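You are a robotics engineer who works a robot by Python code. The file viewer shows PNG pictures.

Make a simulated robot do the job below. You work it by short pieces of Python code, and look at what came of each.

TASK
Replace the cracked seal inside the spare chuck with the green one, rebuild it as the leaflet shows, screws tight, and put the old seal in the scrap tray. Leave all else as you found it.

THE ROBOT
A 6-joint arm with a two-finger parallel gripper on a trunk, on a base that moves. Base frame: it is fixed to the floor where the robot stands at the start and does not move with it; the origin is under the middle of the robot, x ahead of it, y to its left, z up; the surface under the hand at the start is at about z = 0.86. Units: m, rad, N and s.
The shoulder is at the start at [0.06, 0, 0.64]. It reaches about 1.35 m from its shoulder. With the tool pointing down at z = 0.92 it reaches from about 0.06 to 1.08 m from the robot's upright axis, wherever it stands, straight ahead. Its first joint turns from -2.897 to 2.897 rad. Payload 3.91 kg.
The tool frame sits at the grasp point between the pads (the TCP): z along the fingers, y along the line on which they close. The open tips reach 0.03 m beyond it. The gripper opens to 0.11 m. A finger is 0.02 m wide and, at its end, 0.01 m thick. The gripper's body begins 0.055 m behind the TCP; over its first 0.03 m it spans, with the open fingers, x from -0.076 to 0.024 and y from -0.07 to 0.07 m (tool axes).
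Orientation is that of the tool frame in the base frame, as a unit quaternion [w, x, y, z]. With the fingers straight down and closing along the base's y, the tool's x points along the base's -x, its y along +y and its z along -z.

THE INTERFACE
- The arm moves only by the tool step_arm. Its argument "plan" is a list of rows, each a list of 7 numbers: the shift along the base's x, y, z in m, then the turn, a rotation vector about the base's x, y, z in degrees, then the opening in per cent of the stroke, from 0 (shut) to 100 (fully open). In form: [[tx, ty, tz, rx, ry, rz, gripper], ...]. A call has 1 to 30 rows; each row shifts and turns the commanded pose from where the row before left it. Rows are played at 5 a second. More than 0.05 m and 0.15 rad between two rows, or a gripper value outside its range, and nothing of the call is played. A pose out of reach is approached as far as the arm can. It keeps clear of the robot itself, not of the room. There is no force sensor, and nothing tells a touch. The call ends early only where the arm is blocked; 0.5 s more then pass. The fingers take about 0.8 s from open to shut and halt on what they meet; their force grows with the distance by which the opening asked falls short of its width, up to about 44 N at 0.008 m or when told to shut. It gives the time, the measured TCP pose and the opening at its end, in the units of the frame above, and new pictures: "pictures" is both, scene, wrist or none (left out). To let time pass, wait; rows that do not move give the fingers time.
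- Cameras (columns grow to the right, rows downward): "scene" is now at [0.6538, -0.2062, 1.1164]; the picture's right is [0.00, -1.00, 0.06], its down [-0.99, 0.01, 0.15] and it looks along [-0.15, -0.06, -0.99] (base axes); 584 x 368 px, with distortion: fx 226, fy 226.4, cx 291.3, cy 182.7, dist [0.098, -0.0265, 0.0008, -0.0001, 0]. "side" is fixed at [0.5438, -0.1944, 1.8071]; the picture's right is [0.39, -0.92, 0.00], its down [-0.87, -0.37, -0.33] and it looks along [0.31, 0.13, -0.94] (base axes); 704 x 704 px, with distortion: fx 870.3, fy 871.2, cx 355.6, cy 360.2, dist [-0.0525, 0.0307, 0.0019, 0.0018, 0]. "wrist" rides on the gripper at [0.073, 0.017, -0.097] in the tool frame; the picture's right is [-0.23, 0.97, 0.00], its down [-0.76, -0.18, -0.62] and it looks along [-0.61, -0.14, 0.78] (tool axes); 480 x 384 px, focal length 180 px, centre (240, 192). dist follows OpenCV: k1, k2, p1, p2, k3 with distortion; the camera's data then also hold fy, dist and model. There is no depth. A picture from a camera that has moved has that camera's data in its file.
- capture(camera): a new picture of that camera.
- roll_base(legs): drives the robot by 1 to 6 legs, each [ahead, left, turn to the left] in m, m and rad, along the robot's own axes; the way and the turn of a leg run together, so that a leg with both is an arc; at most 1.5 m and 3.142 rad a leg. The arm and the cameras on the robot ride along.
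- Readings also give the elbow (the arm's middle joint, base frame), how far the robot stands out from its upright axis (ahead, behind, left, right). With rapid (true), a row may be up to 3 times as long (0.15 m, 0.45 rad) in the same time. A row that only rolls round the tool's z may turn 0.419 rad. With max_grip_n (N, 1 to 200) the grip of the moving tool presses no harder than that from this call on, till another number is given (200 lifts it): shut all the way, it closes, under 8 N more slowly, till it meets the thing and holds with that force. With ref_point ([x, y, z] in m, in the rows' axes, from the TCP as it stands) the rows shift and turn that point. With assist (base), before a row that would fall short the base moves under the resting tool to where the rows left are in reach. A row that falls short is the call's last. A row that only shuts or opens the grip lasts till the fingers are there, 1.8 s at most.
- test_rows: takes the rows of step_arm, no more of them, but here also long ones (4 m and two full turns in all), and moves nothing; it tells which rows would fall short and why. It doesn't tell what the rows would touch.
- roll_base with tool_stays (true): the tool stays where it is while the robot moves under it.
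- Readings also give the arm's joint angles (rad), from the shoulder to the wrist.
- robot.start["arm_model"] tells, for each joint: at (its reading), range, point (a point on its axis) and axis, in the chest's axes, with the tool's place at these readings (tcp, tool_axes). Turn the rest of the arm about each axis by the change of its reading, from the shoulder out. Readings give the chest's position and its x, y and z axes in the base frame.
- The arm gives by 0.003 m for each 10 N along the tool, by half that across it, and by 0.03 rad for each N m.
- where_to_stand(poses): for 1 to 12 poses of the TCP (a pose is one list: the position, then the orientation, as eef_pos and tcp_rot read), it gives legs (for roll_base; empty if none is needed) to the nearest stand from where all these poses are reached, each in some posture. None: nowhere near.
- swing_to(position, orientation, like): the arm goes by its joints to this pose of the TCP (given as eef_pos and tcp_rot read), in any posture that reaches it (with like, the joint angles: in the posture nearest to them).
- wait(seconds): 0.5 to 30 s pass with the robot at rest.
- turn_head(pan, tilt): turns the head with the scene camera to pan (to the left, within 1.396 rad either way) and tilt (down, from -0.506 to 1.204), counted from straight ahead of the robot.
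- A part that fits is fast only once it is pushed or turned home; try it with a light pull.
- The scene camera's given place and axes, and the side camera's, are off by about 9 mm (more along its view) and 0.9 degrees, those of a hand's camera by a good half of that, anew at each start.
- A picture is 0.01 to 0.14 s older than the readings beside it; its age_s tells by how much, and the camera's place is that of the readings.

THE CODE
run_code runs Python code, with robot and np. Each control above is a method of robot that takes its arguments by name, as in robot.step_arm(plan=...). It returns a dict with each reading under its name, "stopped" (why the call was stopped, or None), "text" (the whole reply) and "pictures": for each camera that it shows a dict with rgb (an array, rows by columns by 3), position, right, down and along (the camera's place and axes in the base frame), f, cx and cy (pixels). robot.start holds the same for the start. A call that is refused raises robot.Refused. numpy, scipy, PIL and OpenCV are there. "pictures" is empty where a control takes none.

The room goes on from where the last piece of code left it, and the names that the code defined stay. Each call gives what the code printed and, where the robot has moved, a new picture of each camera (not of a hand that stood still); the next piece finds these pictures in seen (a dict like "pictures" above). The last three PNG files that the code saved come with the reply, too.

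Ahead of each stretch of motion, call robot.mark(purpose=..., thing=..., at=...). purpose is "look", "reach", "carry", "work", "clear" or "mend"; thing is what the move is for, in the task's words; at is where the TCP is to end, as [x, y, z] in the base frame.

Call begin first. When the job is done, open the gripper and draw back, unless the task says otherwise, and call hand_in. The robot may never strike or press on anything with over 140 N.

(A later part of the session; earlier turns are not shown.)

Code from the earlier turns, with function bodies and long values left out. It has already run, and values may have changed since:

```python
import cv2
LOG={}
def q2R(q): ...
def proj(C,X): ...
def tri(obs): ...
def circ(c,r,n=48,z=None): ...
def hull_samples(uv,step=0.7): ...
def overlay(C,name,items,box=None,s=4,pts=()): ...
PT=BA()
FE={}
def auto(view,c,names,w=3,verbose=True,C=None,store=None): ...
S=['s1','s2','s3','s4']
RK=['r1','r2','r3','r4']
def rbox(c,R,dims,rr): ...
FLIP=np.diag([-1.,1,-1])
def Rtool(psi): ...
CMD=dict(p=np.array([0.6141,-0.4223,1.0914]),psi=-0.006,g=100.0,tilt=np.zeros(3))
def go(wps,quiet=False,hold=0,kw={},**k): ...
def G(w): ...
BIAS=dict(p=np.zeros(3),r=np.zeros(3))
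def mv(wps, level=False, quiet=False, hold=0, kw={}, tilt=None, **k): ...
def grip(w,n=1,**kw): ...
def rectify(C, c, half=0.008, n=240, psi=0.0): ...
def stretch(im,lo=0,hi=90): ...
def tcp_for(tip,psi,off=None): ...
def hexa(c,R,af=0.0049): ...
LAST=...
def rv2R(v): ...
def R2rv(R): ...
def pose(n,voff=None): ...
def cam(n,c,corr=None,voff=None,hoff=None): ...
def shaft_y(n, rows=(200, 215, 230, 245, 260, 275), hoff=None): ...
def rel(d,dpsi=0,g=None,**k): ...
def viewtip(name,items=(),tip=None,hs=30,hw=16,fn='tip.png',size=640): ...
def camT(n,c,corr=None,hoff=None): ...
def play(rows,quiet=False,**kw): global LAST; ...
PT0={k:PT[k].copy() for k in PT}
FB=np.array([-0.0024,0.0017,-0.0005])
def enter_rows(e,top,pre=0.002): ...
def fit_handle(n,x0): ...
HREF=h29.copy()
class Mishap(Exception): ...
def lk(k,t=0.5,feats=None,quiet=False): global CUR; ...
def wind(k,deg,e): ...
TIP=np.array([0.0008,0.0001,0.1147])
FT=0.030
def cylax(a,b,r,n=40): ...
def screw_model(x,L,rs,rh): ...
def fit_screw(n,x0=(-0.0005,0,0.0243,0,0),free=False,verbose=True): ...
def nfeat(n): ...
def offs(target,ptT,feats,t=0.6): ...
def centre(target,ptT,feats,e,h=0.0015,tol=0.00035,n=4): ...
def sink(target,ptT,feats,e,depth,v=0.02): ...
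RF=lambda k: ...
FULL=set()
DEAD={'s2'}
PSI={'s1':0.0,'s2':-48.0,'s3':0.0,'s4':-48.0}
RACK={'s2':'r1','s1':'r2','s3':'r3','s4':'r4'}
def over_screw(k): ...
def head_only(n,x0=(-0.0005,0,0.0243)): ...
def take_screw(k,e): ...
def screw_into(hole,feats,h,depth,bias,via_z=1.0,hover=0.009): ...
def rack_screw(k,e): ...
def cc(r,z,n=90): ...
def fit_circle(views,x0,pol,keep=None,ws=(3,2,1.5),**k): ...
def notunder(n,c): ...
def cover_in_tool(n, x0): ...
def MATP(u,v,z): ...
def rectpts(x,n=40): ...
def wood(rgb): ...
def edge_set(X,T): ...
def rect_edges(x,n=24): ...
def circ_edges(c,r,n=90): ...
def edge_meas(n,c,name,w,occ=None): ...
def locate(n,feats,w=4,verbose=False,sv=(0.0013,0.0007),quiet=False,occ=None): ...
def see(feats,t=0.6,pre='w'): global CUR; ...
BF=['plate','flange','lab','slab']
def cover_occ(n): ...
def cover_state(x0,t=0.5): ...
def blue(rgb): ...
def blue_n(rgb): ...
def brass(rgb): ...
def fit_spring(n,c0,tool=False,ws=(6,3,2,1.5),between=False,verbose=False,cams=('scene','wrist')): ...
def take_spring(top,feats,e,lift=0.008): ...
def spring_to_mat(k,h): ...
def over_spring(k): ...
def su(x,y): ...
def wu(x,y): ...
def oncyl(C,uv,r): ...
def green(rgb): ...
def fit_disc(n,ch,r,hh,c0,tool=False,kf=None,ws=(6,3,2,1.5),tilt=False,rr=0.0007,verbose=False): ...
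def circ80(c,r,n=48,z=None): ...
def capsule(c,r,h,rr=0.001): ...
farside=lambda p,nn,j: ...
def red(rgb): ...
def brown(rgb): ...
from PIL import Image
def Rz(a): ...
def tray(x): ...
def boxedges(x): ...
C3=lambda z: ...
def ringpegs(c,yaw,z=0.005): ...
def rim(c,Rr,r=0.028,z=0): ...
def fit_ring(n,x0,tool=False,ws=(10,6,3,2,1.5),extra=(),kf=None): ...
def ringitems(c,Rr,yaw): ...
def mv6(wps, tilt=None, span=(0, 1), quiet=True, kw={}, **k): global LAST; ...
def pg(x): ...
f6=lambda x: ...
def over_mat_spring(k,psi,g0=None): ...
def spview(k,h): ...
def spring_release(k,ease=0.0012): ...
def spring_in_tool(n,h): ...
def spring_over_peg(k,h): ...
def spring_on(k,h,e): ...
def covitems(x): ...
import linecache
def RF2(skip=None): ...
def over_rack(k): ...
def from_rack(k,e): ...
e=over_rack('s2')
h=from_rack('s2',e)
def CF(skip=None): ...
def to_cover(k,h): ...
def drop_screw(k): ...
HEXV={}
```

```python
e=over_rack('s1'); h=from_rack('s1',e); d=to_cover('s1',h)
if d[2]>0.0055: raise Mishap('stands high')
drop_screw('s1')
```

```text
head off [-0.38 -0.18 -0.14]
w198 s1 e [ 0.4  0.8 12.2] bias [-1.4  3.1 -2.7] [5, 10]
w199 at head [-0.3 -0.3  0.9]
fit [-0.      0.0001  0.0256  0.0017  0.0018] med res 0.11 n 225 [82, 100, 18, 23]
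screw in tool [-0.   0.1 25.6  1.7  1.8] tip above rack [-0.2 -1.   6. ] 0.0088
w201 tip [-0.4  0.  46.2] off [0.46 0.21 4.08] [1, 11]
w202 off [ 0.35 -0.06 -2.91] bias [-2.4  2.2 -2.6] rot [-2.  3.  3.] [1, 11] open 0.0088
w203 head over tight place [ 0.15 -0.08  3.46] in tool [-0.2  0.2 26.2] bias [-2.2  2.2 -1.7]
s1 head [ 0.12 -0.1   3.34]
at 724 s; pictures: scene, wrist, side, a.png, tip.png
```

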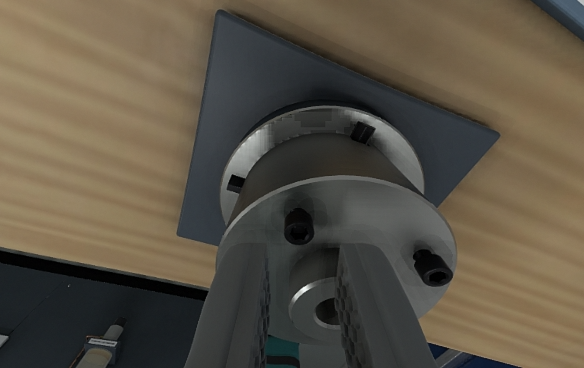

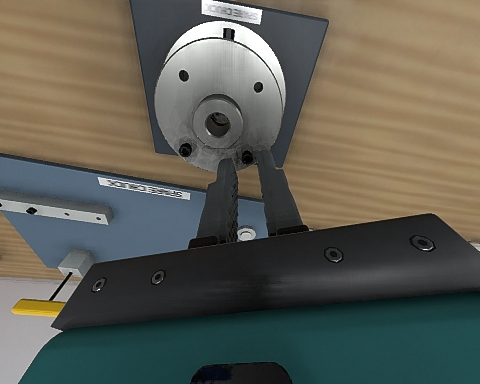

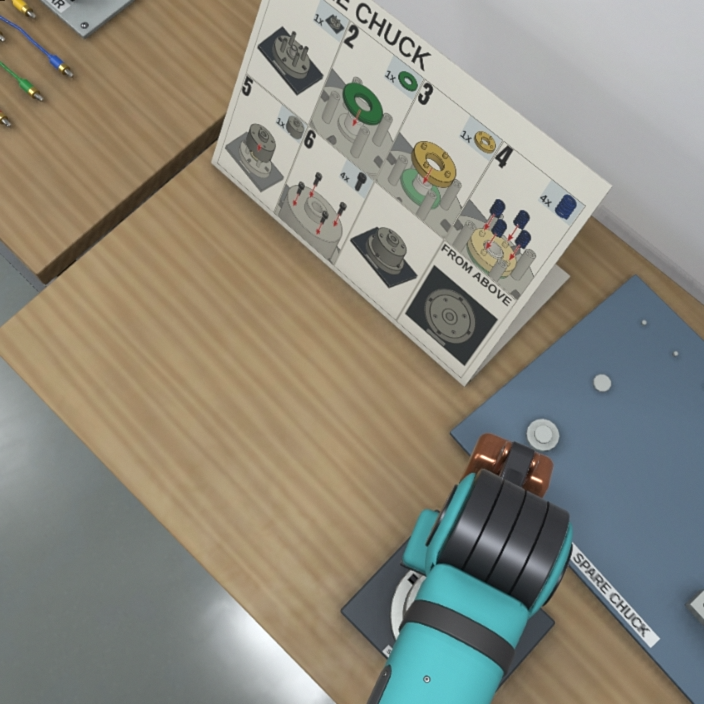

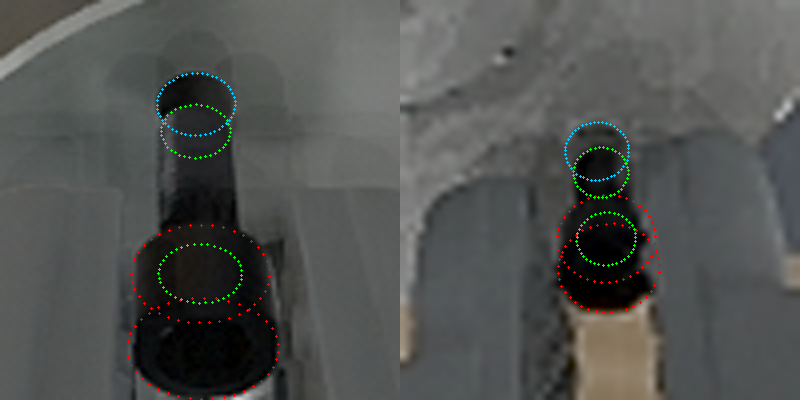

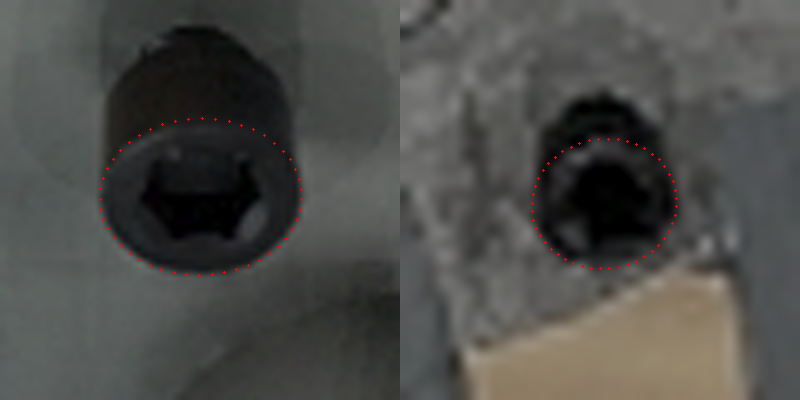

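```python
def from_rack(k,e):
    r=RACK[k]
    rel([-e[0]*.85,-e[1]*.75,-e[2]-0.0007],g=G(0.017),v=0.04,quiet=True)
    R,p=see(RF2(r),t=0.5); e=p+R@[0,0,0.0243]-PT['h'+r]; print(CUR,'at head',np.round(e*1000,1))
    if e[2]>0.0007 or np.hypot(*e[:2])>0.0016: rel([-e[0]*.6,-e[1]*.6,-e[2]*.9],v=0.03,quiet=True)
    grip(0,max_grip_n=20,quiet=True)
    robot.mark(purpose="carry",thing="screw to the cover",at=(PT0[k]+[0,0,0.0287]).tolist())
    rel([0,0,0.020],v=0.03,quiet=True)
    if LAST['opening']<0.007: raise Mishap('screw did not follow')
    FULL.discard(r); R,p=see(RF2(r),t=0.5); x,(mdl,tipT)=fit_screw(CUR,(0,0,0.0247,0,0),verbose=False); print('screw in tool',np.round(x*1000,1),'tip above rack',np.round((p+R@tipT-PT[r])*1000,1),LAST['opening'])
    return x[:3]
e=over_rack('s3'); h=from_rack('s3',e); d=to_cover('s3',h)
if d[2]>0.0055: raise Mishap('stands high')
drop_screw('s3')
```

```text
head off [-0.11 -0.54 -0.08]
w205 s3 e [-0.2 -0.4 13.9] bias [-1.7  1.5 -0.9] [3, 9]
w206 at head [-0.8  0.1 -0. ]
screw in tool [-0.6 -0.1 24.2 -7.6 29. ] tip above rack [ 0.3 -0.7  4.8] 0.0087
w208 tip [-0.7  0.5 44.7] off [-0.1   1.    5.83] [2, 7]
w209 off [-0.14 -0.02  1.55] bias [-3.1  2.1 -2.5] rot [2. 1. 3.] [1, 7] open 0.0087
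w210 off [ 0.88 -0.26 -3.32] bias [-2.2  1.9 -1.9] rot [1. 1. 3.] [1, 7] open 0.0087
w211 head over tight place [-0.15 -0.21  3.45] in tool [-0.2  0.  24.5] bias [-2.2  2.5 -1.2]
s3 head [-0.05 -0.18  3.32]
at 743 s; pictures: scene, wrist, side, a.png, tip.png
```

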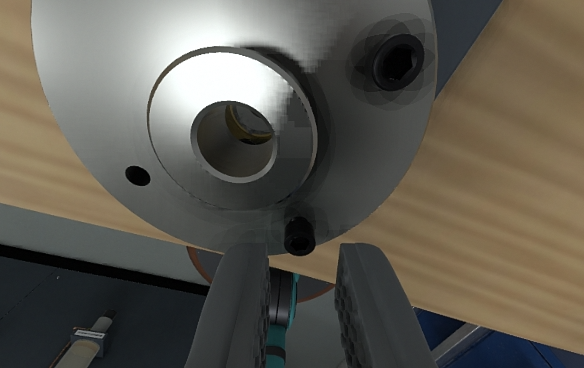

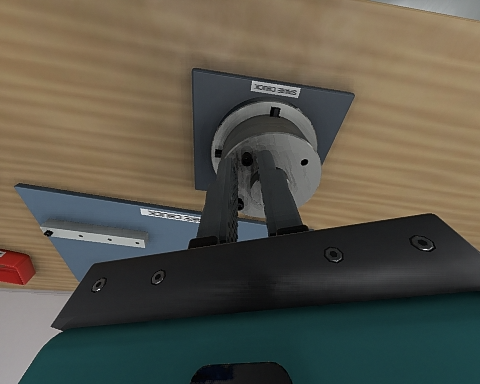

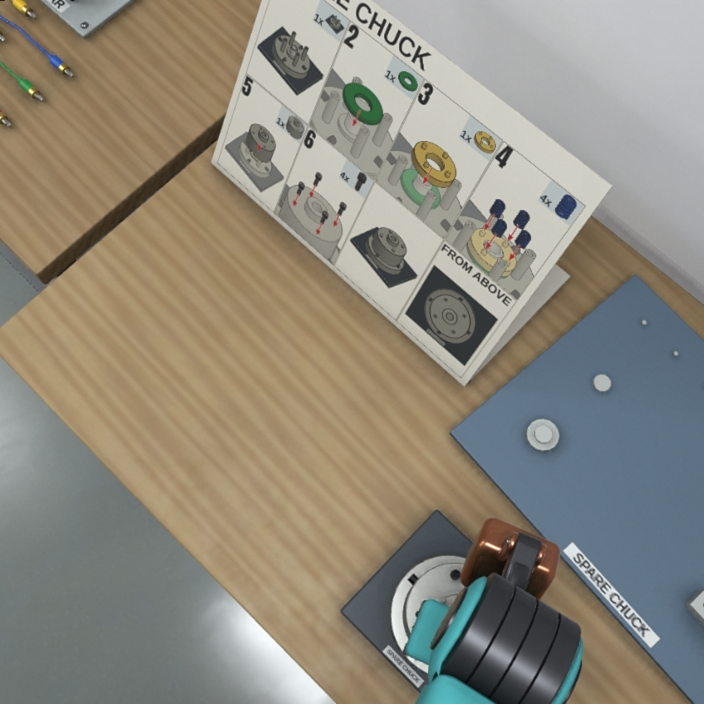

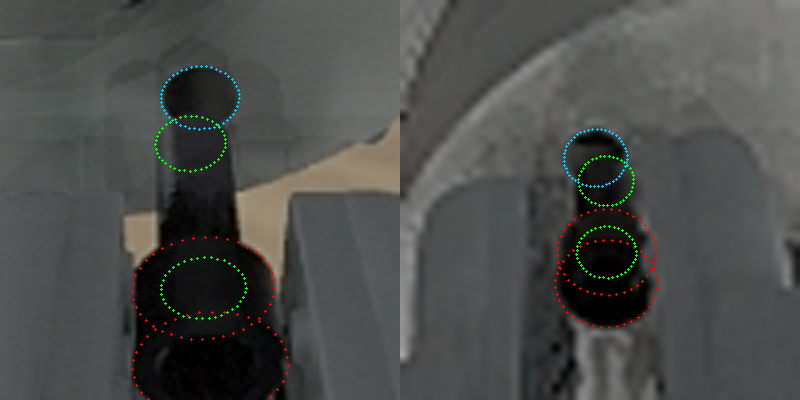

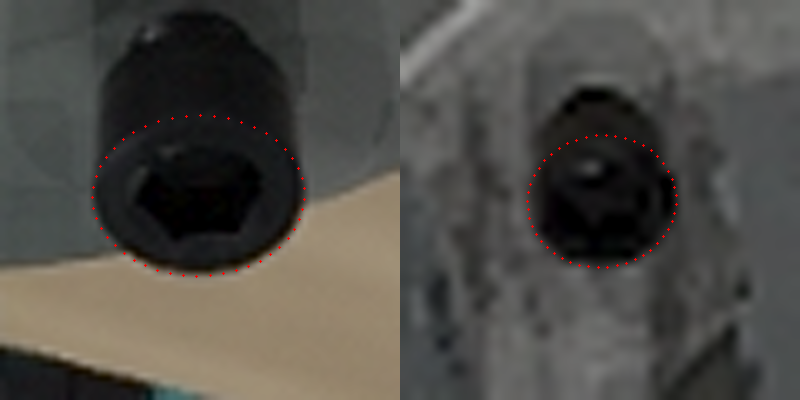

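```python
e=over_rack('s4'); h=from_rack('s4',e); d=to_cover('s4',h)
if d[2]>0.0055: raise Mishap('stands high')
drop_screw('s4')
ims=[]
for k in ('s1','s2','s3','s4'):
    im=stretch(rectify(cam(HEXV[k],'scene'),PT[k],half=0.006,n=360),0,60); im=np.ascontiguousarray(im)
    for a in range(0,360,10):
        u=np.array([-np.sin(np.radians(a)),-np.cos(np.radians(a))]); cv2.line(im,tuple((180+u*150).astype(int)),tuple((180+u*(175 if a%30==0 else 160)).astype(int)),(255,0,0),1)
    ims.append(im)
Image.fromarray(np.hstack(ims)).save('b.png')
```

```text
head off [-0.89 -0.47 -0.05]
w213 s4 e [-0.3 -0.9 14.4] bias [-2.6  1.  -0.4] [5, 6]
w214 at head [-0.3 -0.9  0.2]
screw in tool [ 0.9  0.  24.4 -3.8  5.8] tip above rack [-1.3  0.3  3.8] 0.0088
w216 tip [ 0.7  0.1 44.9] off [ 1.33 -0.2   5.42] [2, 5]
w217 off [0.17 0.52 1.27] bias [-1.3  2.5 -3.2] rot [2. 6. 3.] [2, 5] open 0.009
w218 off [-0.8   0.53 -3.56] bias [-2.2  2.7 -2.7] rot [2. 6. 4.] [2, 5] open 0.009
w219 head over tight place [ 0.03 -0.03  3.5 ] in tool [ 0.7  0.1 24.7] bias [-2.   2.6 -2.1]
s4 head [ 0.01 -0.06  3.37]
at 763 s; pictures: scene, wrist, side, a.png, tip.png, b.png
```

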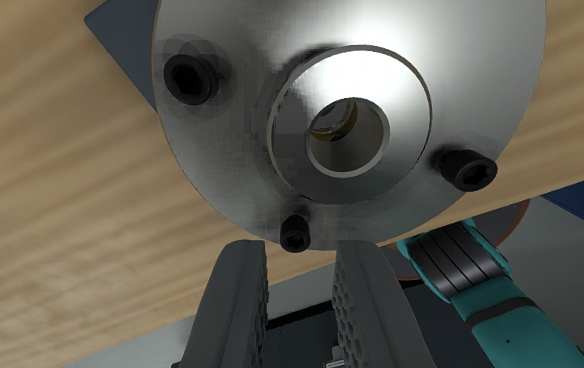

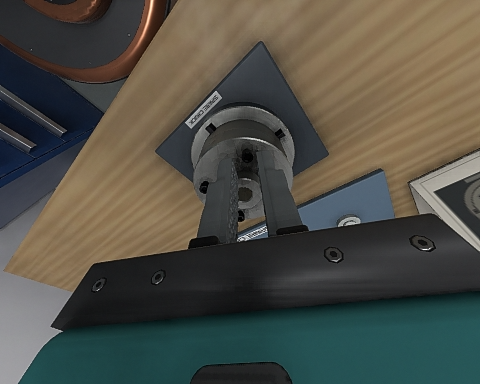

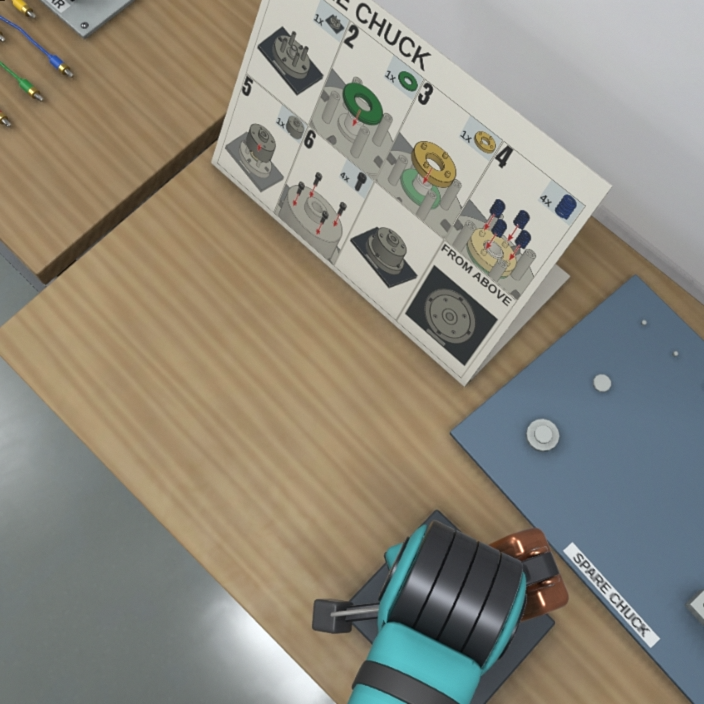

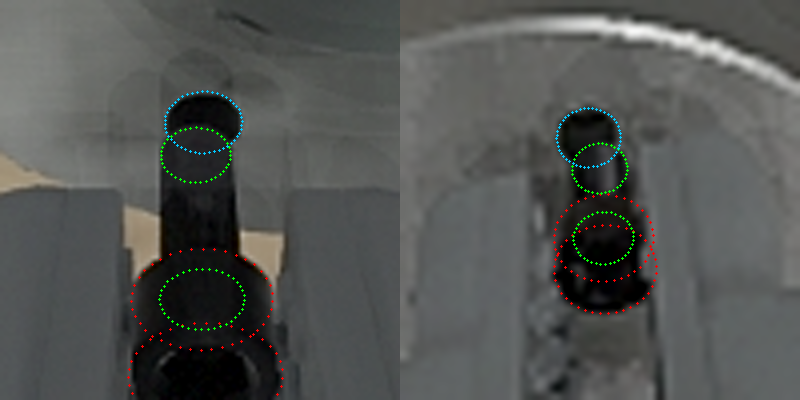

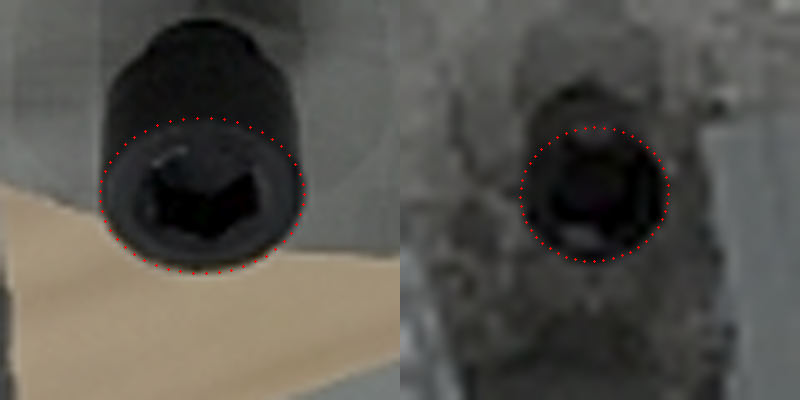

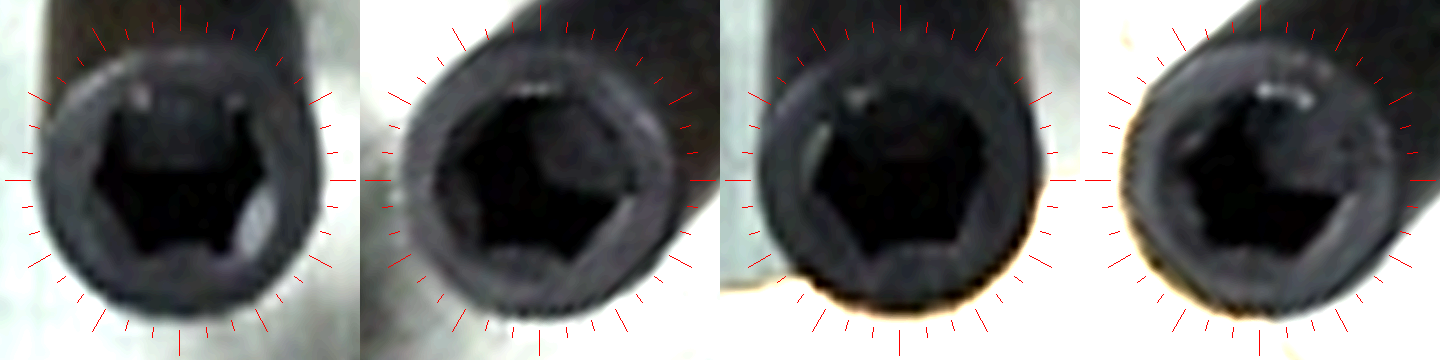

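```python
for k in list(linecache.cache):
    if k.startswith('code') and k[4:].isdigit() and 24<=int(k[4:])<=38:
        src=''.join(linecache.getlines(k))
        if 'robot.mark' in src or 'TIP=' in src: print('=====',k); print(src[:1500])
def yawof(n):
    R=q2R(LOG[n]['quat']); return np.degrees(R2rv(R@FLIP.T)[2])
for n in LOG:
    if n[0] in 'ak' and len(n)<4: print(n,np.round(LOG[n]['pos'],4),round(yawof(n),2),LOG[n]['open'])
print(HREF,TIP)
```

```text
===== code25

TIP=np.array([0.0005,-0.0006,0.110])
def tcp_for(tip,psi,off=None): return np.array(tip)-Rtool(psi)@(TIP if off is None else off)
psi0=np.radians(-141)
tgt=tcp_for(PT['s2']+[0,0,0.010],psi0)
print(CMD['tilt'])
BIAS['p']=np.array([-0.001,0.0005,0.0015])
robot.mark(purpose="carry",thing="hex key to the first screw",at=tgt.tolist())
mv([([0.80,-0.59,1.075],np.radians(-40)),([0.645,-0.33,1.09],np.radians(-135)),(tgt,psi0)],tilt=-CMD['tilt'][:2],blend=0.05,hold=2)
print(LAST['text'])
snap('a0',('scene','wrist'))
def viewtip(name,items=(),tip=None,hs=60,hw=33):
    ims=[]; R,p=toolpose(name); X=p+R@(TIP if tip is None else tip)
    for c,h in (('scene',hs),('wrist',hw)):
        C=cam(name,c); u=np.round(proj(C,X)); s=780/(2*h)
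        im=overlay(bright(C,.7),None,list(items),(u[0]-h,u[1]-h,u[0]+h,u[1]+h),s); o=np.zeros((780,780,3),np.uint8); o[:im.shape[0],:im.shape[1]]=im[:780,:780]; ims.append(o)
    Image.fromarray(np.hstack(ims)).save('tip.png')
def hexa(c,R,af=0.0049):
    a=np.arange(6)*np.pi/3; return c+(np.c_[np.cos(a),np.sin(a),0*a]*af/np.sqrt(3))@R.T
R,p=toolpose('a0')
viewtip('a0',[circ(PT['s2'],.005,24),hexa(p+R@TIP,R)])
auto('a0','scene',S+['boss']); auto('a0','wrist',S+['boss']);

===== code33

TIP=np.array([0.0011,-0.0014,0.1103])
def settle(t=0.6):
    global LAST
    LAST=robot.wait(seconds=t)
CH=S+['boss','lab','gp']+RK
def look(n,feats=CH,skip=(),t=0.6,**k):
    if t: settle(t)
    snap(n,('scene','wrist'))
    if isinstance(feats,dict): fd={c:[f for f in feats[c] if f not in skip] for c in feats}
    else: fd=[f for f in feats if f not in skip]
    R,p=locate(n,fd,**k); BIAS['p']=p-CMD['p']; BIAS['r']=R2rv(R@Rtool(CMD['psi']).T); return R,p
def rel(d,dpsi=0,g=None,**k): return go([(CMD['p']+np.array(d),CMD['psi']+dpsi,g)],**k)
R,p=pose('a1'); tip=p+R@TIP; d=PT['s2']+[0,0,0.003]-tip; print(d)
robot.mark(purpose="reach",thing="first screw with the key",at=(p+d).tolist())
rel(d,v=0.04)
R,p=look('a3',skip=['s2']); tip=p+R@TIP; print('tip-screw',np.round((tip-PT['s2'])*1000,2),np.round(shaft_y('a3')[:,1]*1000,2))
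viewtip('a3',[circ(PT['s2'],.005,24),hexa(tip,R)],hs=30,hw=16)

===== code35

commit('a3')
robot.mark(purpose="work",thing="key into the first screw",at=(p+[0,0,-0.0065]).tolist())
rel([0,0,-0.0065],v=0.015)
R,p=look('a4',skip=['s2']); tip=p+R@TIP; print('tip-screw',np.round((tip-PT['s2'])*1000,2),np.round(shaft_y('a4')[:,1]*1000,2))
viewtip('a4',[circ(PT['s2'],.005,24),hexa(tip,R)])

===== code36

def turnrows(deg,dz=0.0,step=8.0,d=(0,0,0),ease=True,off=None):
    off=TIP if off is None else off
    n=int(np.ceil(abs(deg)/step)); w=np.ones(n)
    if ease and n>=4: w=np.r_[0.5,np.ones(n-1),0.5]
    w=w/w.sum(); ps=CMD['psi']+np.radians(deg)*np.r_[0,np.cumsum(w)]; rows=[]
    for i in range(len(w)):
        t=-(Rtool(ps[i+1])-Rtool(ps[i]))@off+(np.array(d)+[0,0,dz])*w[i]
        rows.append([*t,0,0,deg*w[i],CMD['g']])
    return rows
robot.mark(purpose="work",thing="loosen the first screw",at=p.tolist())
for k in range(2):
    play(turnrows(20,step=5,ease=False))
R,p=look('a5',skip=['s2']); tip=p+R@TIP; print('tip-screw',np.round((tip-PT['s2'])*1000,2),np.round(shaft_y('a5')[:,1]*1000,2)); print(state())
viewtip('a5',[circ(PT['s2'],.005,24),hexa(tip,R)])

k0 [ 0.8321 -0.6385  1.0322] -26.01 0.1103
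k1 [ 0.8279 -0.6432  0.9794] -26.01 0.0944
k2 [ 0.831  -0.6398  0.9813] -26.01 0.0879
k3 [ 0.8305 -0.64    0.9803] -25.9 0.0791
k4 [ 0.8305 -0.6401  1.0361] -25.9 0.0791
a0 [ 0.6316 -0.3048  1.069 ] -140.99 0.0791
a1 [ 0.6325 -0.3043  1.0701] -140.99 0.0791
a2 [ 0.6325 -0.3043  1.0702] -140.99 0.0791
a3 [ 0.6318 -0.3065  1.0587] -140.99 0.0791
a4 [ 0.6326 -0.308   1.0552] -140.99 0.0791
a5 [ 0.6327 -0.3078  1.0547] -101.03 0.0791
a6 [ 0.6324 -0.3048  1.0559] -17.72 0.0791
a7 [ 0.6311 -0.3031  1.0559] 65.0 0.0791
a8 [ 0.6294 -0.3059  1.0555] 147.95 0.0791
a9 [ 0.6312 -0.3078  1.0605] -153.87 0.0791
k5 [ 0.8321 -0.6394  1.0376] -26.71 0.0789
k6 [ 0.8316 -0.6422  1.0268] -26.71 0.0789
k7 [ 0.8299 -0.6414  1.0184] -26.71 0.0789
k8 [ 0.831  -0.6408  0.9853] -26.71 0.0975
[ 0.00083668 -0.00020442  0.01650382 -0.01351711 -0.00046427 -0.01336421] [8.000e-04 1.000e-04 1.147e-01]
at 763 s; pictures: none, as the robot has not moved
```

```python
KH=np.array([0.8307,-0.6409,0.970]); psiB=np.radians(-26.8)
p=CMD['p']+BIAS['p']; BIAS['p']=np.array([-0.0015,0.002,-0.0012]); tgt=KH+[0,0,0.050]
robot.mark(purpose="reach",thing="hex key",at=(KH+[0,0,0.011]).tolist())
mv([([p[0],p[1],1.02],None,None),([tgt[0],tgt[1],1.045],psiB,G(0.100)),(tgt,)],blend=[0.02,0.02],quiet=True)
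MAT2={'scene':['r1','r2','r3','r4','k4'],'wrist':['k2','k3','k4','r1','r2','r3','r4']}
R,p=see(MAT2); print(p,nfeat(CUR),BIAS)
hk=fit_handle(CUR,np.r_[R.T@(KH-p),0,0,0]); print(np.round(hk*1000,1),p+R@hk[:3])
def hbox(x): return rbox(x[:3],rv2R(x[3:6]),[0.0186,0.0805,0.019],0.0055)
for c in ('scene','wrist'):
    C=camT(CUR,c); uv=proj(C,hbox(hk)); q,_=hull_samples(uv); overlay(C,c+'.png',[],None,2,pts=q[::6])
```

```text
[ 0.82982213 -0.64097232  1.01854612] [4, 2] {'p': array([-0.00241099,  0.00196176, -0.00261285]), 'r': array([0.00225607, 0.00506438, 0.00572675])}
fit [-0.0009  0.0017  0.0493 -0.0078  0.0011 -0.004 ] med res 0.17 n 364 [162, 200]
[-0.9  1.7 49.3 -7.8  1.1 -4. ] [ 0.83114524 -0.63975824  0.96926936]
at 768 s; pictures: scene, wrist, side, scene.png, wrist.png
```

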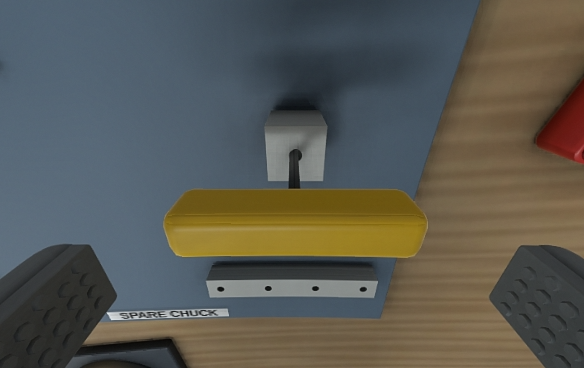

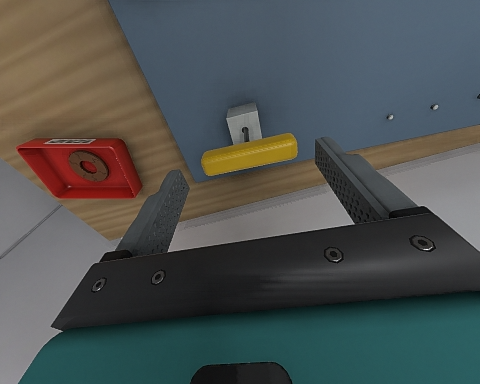

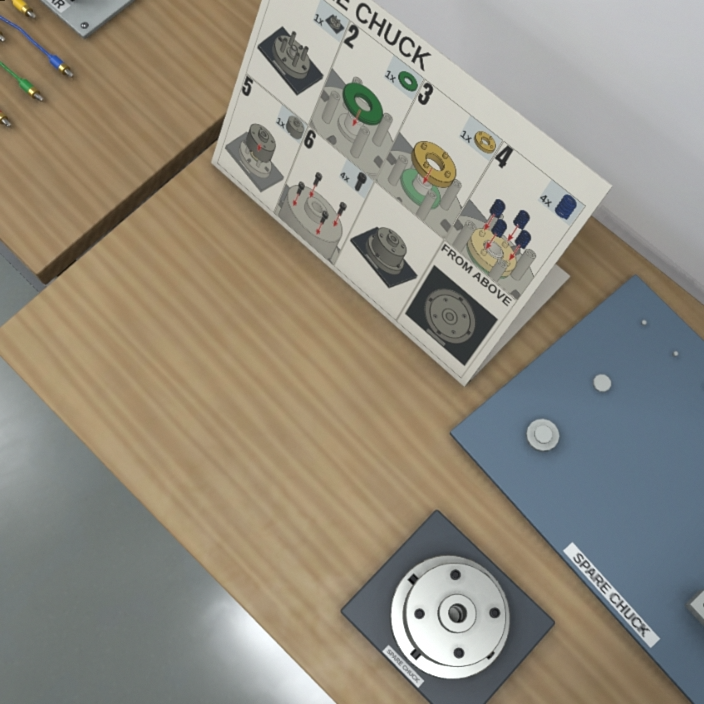

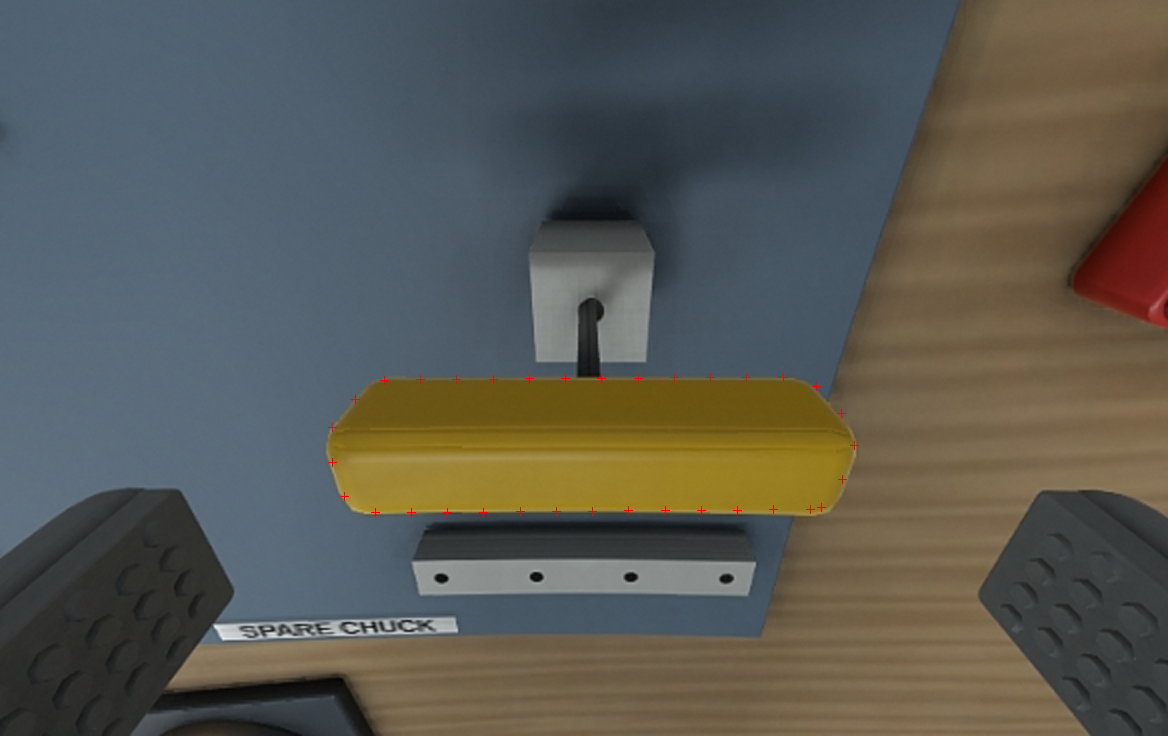

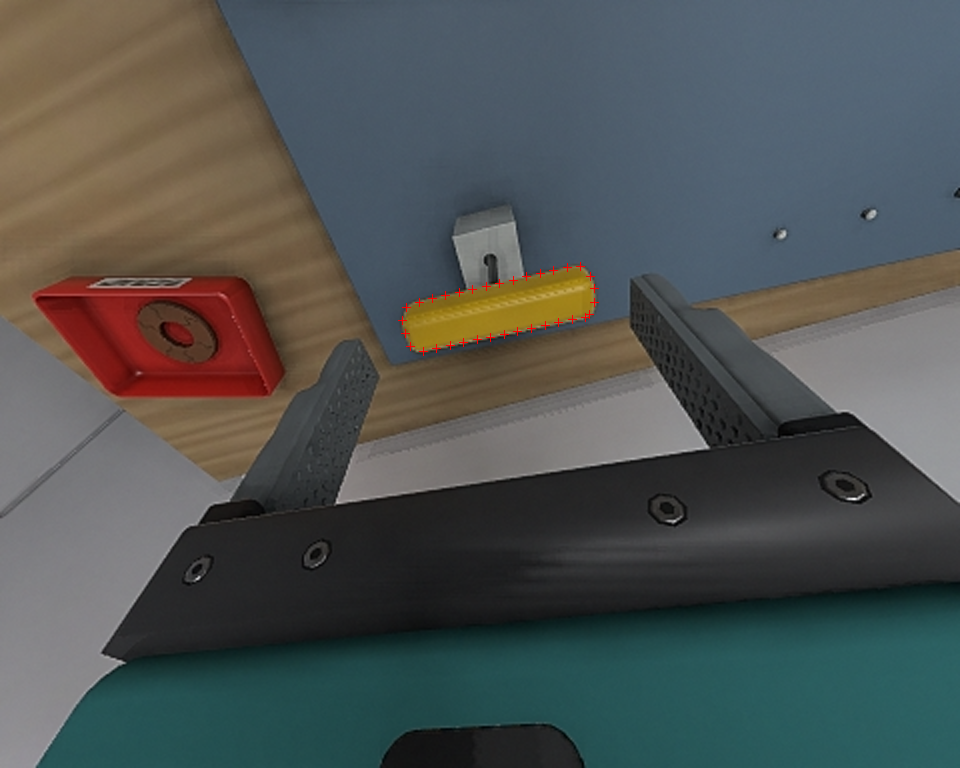

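```python
d=R@(hk[:3]-[0,0,0.0114])
rel([d[0]*.9,d[1]*.9,d[2]],g=G(0.090),v=0.07,quiet=True)
R,p=see(MAT2,t=0.5); hk=fit_handle(CUR,np.r_[0,0,0.0114,hk[3:]])
if np.hypot(hk[0],hk[1])>0.0012:
    d=R@(hk[:3]-[0,0,0.0114]); rel(d*.75,g=G(0.087),v=0.03,quiet=True)
grip(0,max_grip_n=200,quiet=True); print(LAST['opening'])
robot.mark(purpose="carry",thing="hex key to the screws",at=(PT0['s2']+[0,0,0.118]).tolist())
rel([0,0,0.054],v=0.06,quiet=True)
R,p=see(MAT2,t=0.5); HREF=fit_handle(CUR,np.r_[0,0,0.0114,hk[3:]]); print(LAST['opening'])
TIP=np.array([HREF[0],HREF[1],HREF[2]+0.0986])
viewtip(CUR,[circ(PT['kh'],.0036,24),hexa(p+R@TIP,R)])
```

```text
fit [-0.0011  0.0003  0.0125 -0.0215  0.0209 -0.0128] med res 0.12 n 250 [55, 193]
0.0793
fit [-0.0006 -0.0002  0.0118 -0.0054 -0.0045  0.0036] med res 0.11 n 228 [26, 200]
0.0793
at 773 s; pictures: scene, wrist, side, tip.png
```

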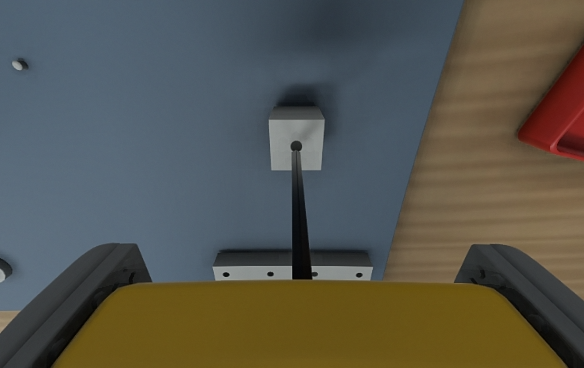

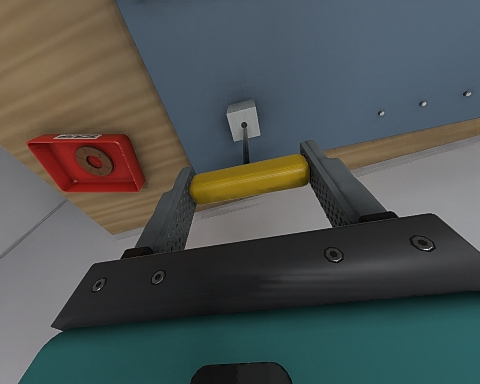

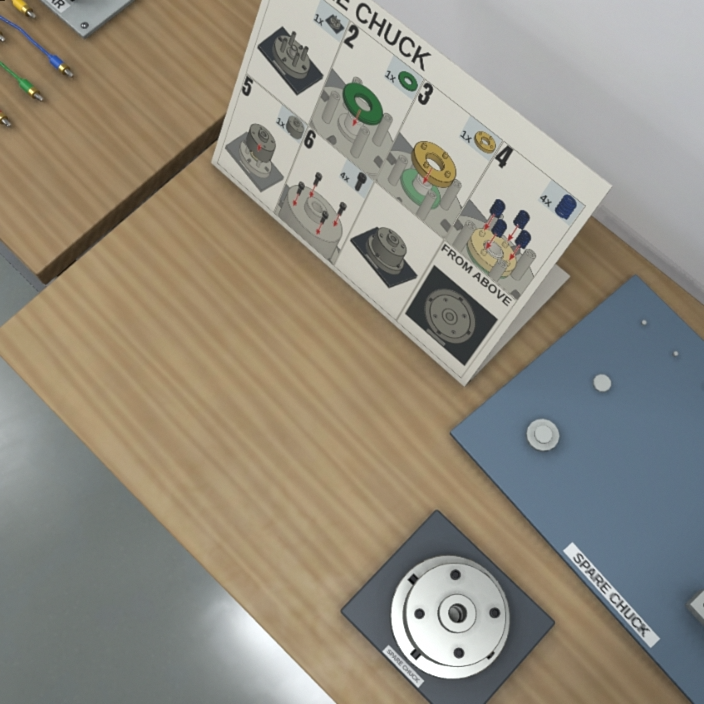

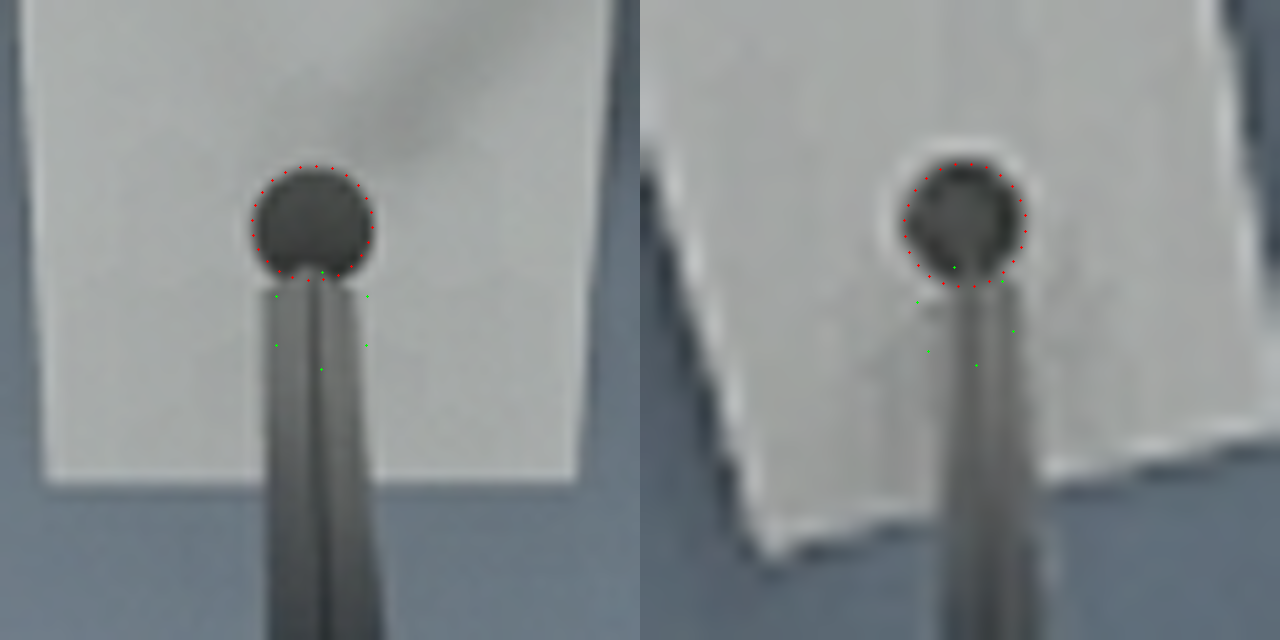

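```python
def tiprow(n,tip):
    ims=[]
    for c,h in (('scene',12),('wrist',9)):
        C=camT(n,c); u=np.round(proj(C,tip)); s=440/(2*h)
        im=C['rgb'][int(u[1]-h):int(u[1]+h),int(u[0]-h):int(u[0]+h)]; big=cv2.resize(np.ascontiguousarray(im),(440,440),interpolation=cv2.INTER_CUBIC)
        big=stretch(big,np.percentile(big,2),np.percentile(big,98)).copy()
        H=(proj(C,hexa(tip,np.eye(3)))-u+h)*s; cv2.polylines(big,[H.astype(np.int32)],True,(255,0,0),1)
        for q,q2 in zip(H,(proj(C,hexa(tip-[0,0,0.02],np.eye(3)))-u+h)*s):
            cv2.line(big,tuple(q.astype(int)),tuple(q2.astype(int)),(0,255,0),1) if abs(q[0]-H[:,0].min())<1e-6 or abs(q[0]-H[:,0].max())<1e-6 else None
        ims.append(big)
    return np.vstack(ims)
TIP=np.array([-0.0006,0.0004,0.1106])
Image.fromarray(np.hstack([tiprow('k4',np.array([0.0011,-0.0014,0.1103])),tiprow('k5',np.array([0.0008,0.0001,0.1147])),tiprow(CUR,TIP)])).save('a.png')
for n in ('k4','k5'): print(n,np.round(fit_handle(n,np.r_[0,0,0.012 if n=='k4' else 0.0165,0,0,0])*1000,1))
print(np.round(shaft_y(CUR,rows=(175,185,200,215,230,245))*1000,2))
```

```text
fit [ 0.0009  0.0003  0.0122  0.0229 -0.0006  0.017 ] med res 0.12 n 231 [29, 200]
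k4 [ 0.9  0.3 12.2 22.9 -0.6 17. ]
fit [ 0.0009  0.0002  0.0165  0.0215 -0.0011  0.014 ] med res 0.12 n 235 [33, 200]
k5 [ 0.9  0.2 16.5 21.5 -1.1 14. ]
[[ 0.    0.38 85.28]
 [ 0.    0.28 75.36]
 [ 0.    0.22 63.12]
 [ 0.    0.21 53.26]
 [ 0.    0.16 45.16]
 [ 0.    0.16 38.41]]
at 773 s; pictures: a.png
```

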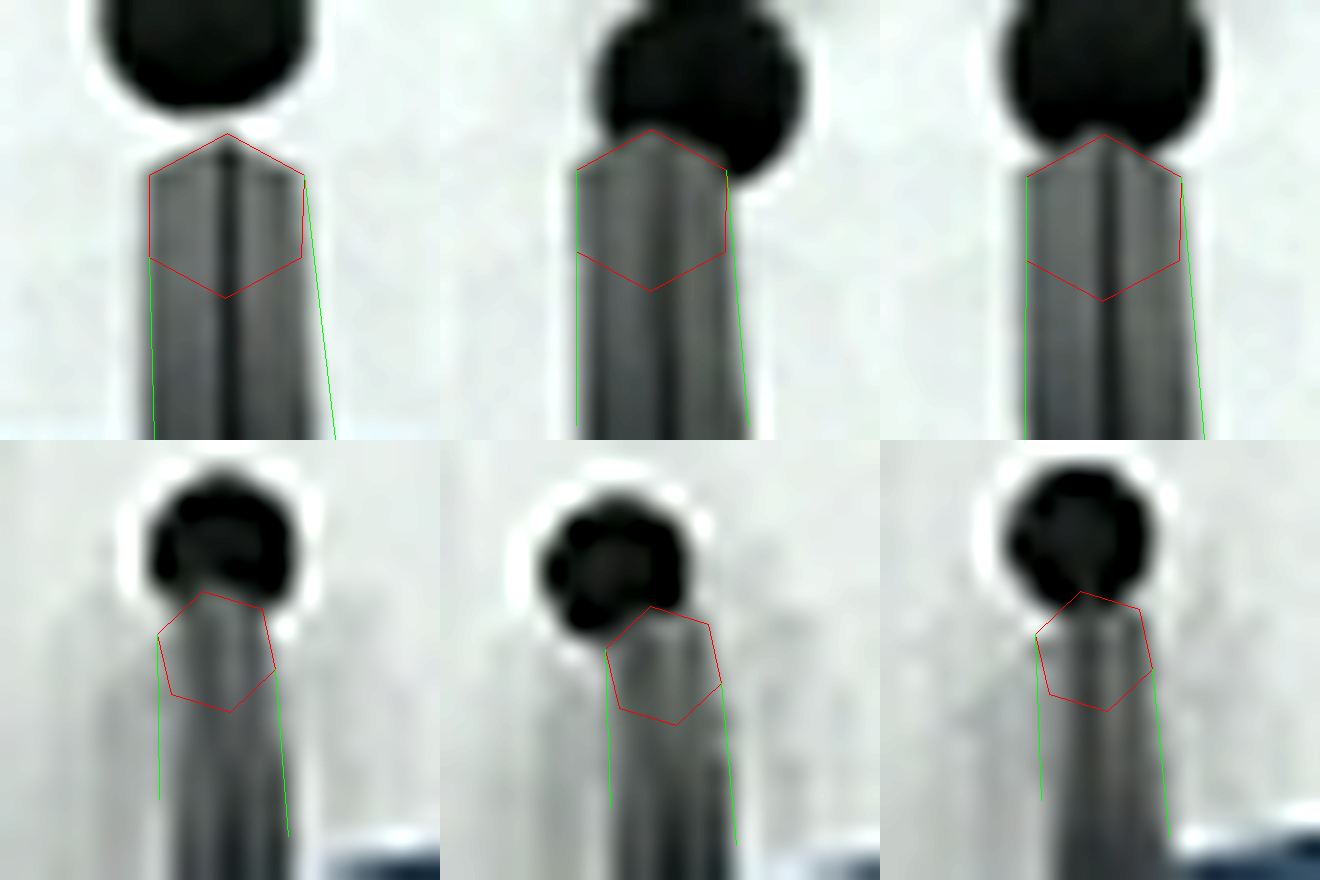

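```python
TIP=np.array([-0.0009,0.00042,0.10995])
for k in S: PT[k]=PT0[k]+[0,0,0.004]
CH=S+['boss','lab']+RK; DEAD=set(); FB[:]=[-0.0028,0.002,-0.0016]
psi0=np.radians(139.7); tgt=tcp_for(PT['s2']+[0,0,0.006],psi0); p=pose(CUR)[1]; BIAS['p']=FB.copy()
robot.mark(purpose="carry",thing="hex key to the first screw",at=tgt.tolist())
mv([([0.815,-0.615,1.075],np.radians(-15)),([tgt[0],tgt[1],1.088],psi0),(tgt,psi0)],blend=[0.02,0.014],wmax=0.73,quiet=True)
if LAST['opening']<0.075: raise Mishap('key lost')
e=lk('s2'); FB[:]=BIAS['p']; print(nfeat(CUR))
def keyview(k,top,fn='tip.png'):
    R,p=pose(CUR); viewtip(CUR,[circ(PT0[k]+[0,0,top],.005,24),hexa(p+R@TIP,R)],fn=fn,size=500)
keyview('s2',0.004)
```

```text
v224 s2 psi 140 tip [ 0.4  1.2 10.3] bias [-2.3  3.2 -1.3] rot [0. 0. 0.] slip -0.2
[8, 3]
at 779 s; pictures: scene, wrist, side, tip.png
```

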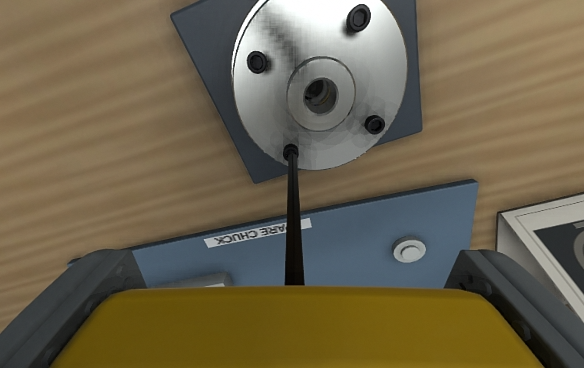

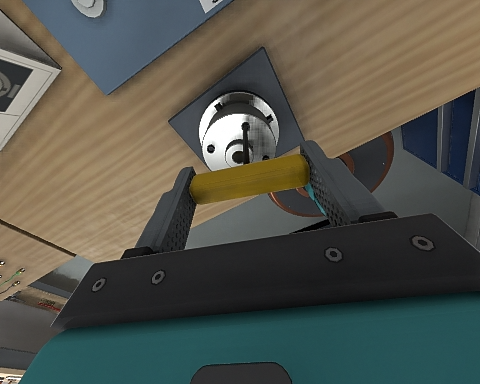

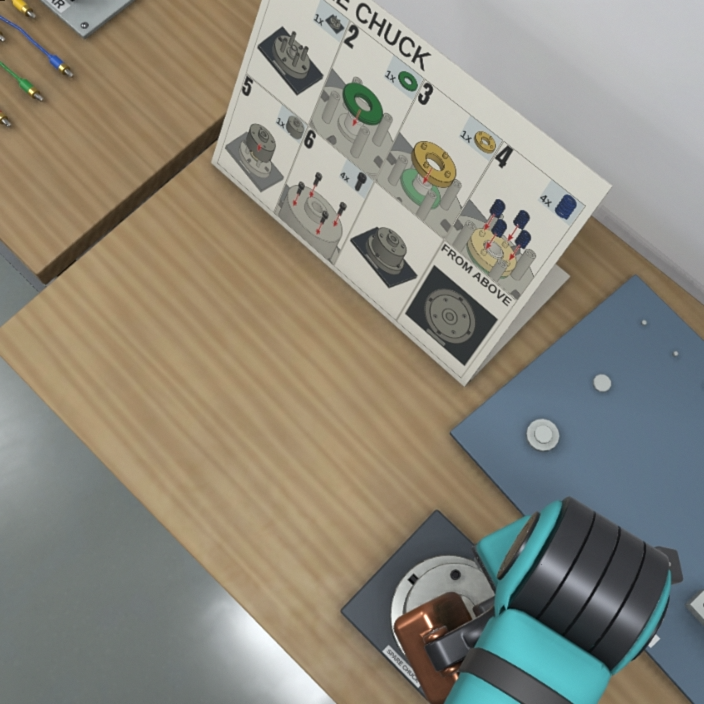

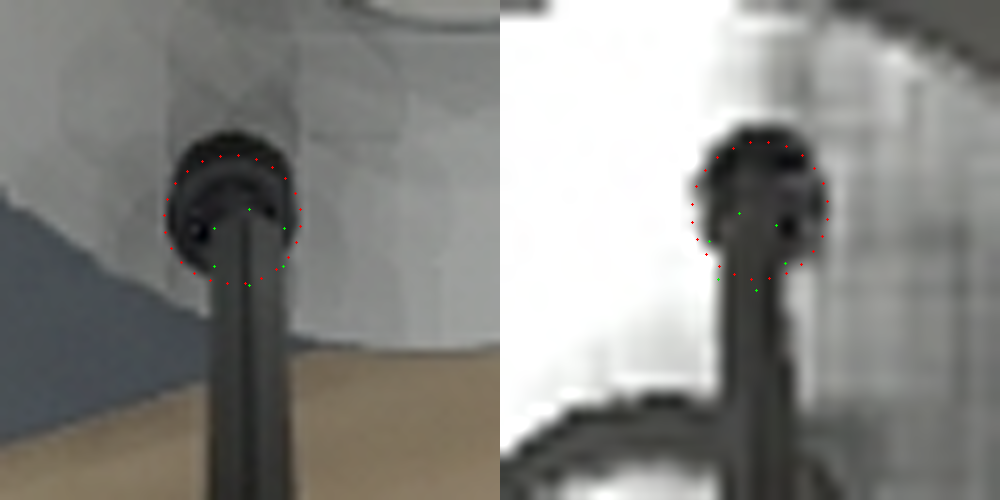

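```python
k='s2'
rel([-e[0]*.8,-e[1]*.75,0.0065-e[2]],v=0.03,quiet=True); e=lk(k); FB[:]=BIAS['p']; keyview(k,0.004,'a.png')
if np.hypot(*e[:2])>0.0012: raise Mishap('off')
robot.mark(purpose="work",thing="key into the screw's socket",at=tcp_for(PT0[k]+[0,0,0.0018],CMD['psi']).tolist())
play(enter_rows(e*[.5,.5,1],0.004,0.0014),True); e=lk(k); keyview(k,0.004)
```

```text
v225 s2 psi 140 tip [ 0.1 -0.6  5.9] bias [-2.3  2.3 -1.9] rot [0. 1. 1.] slip -0.3
v226 s2 psi 140 tip [-0.1  0.1  2.5] bias [-2.   2.2  0.2] rot [5. 4. 1.] slip -0.3
at 782 s; pictures: scene, wrist, side, a.png, tip.png
```

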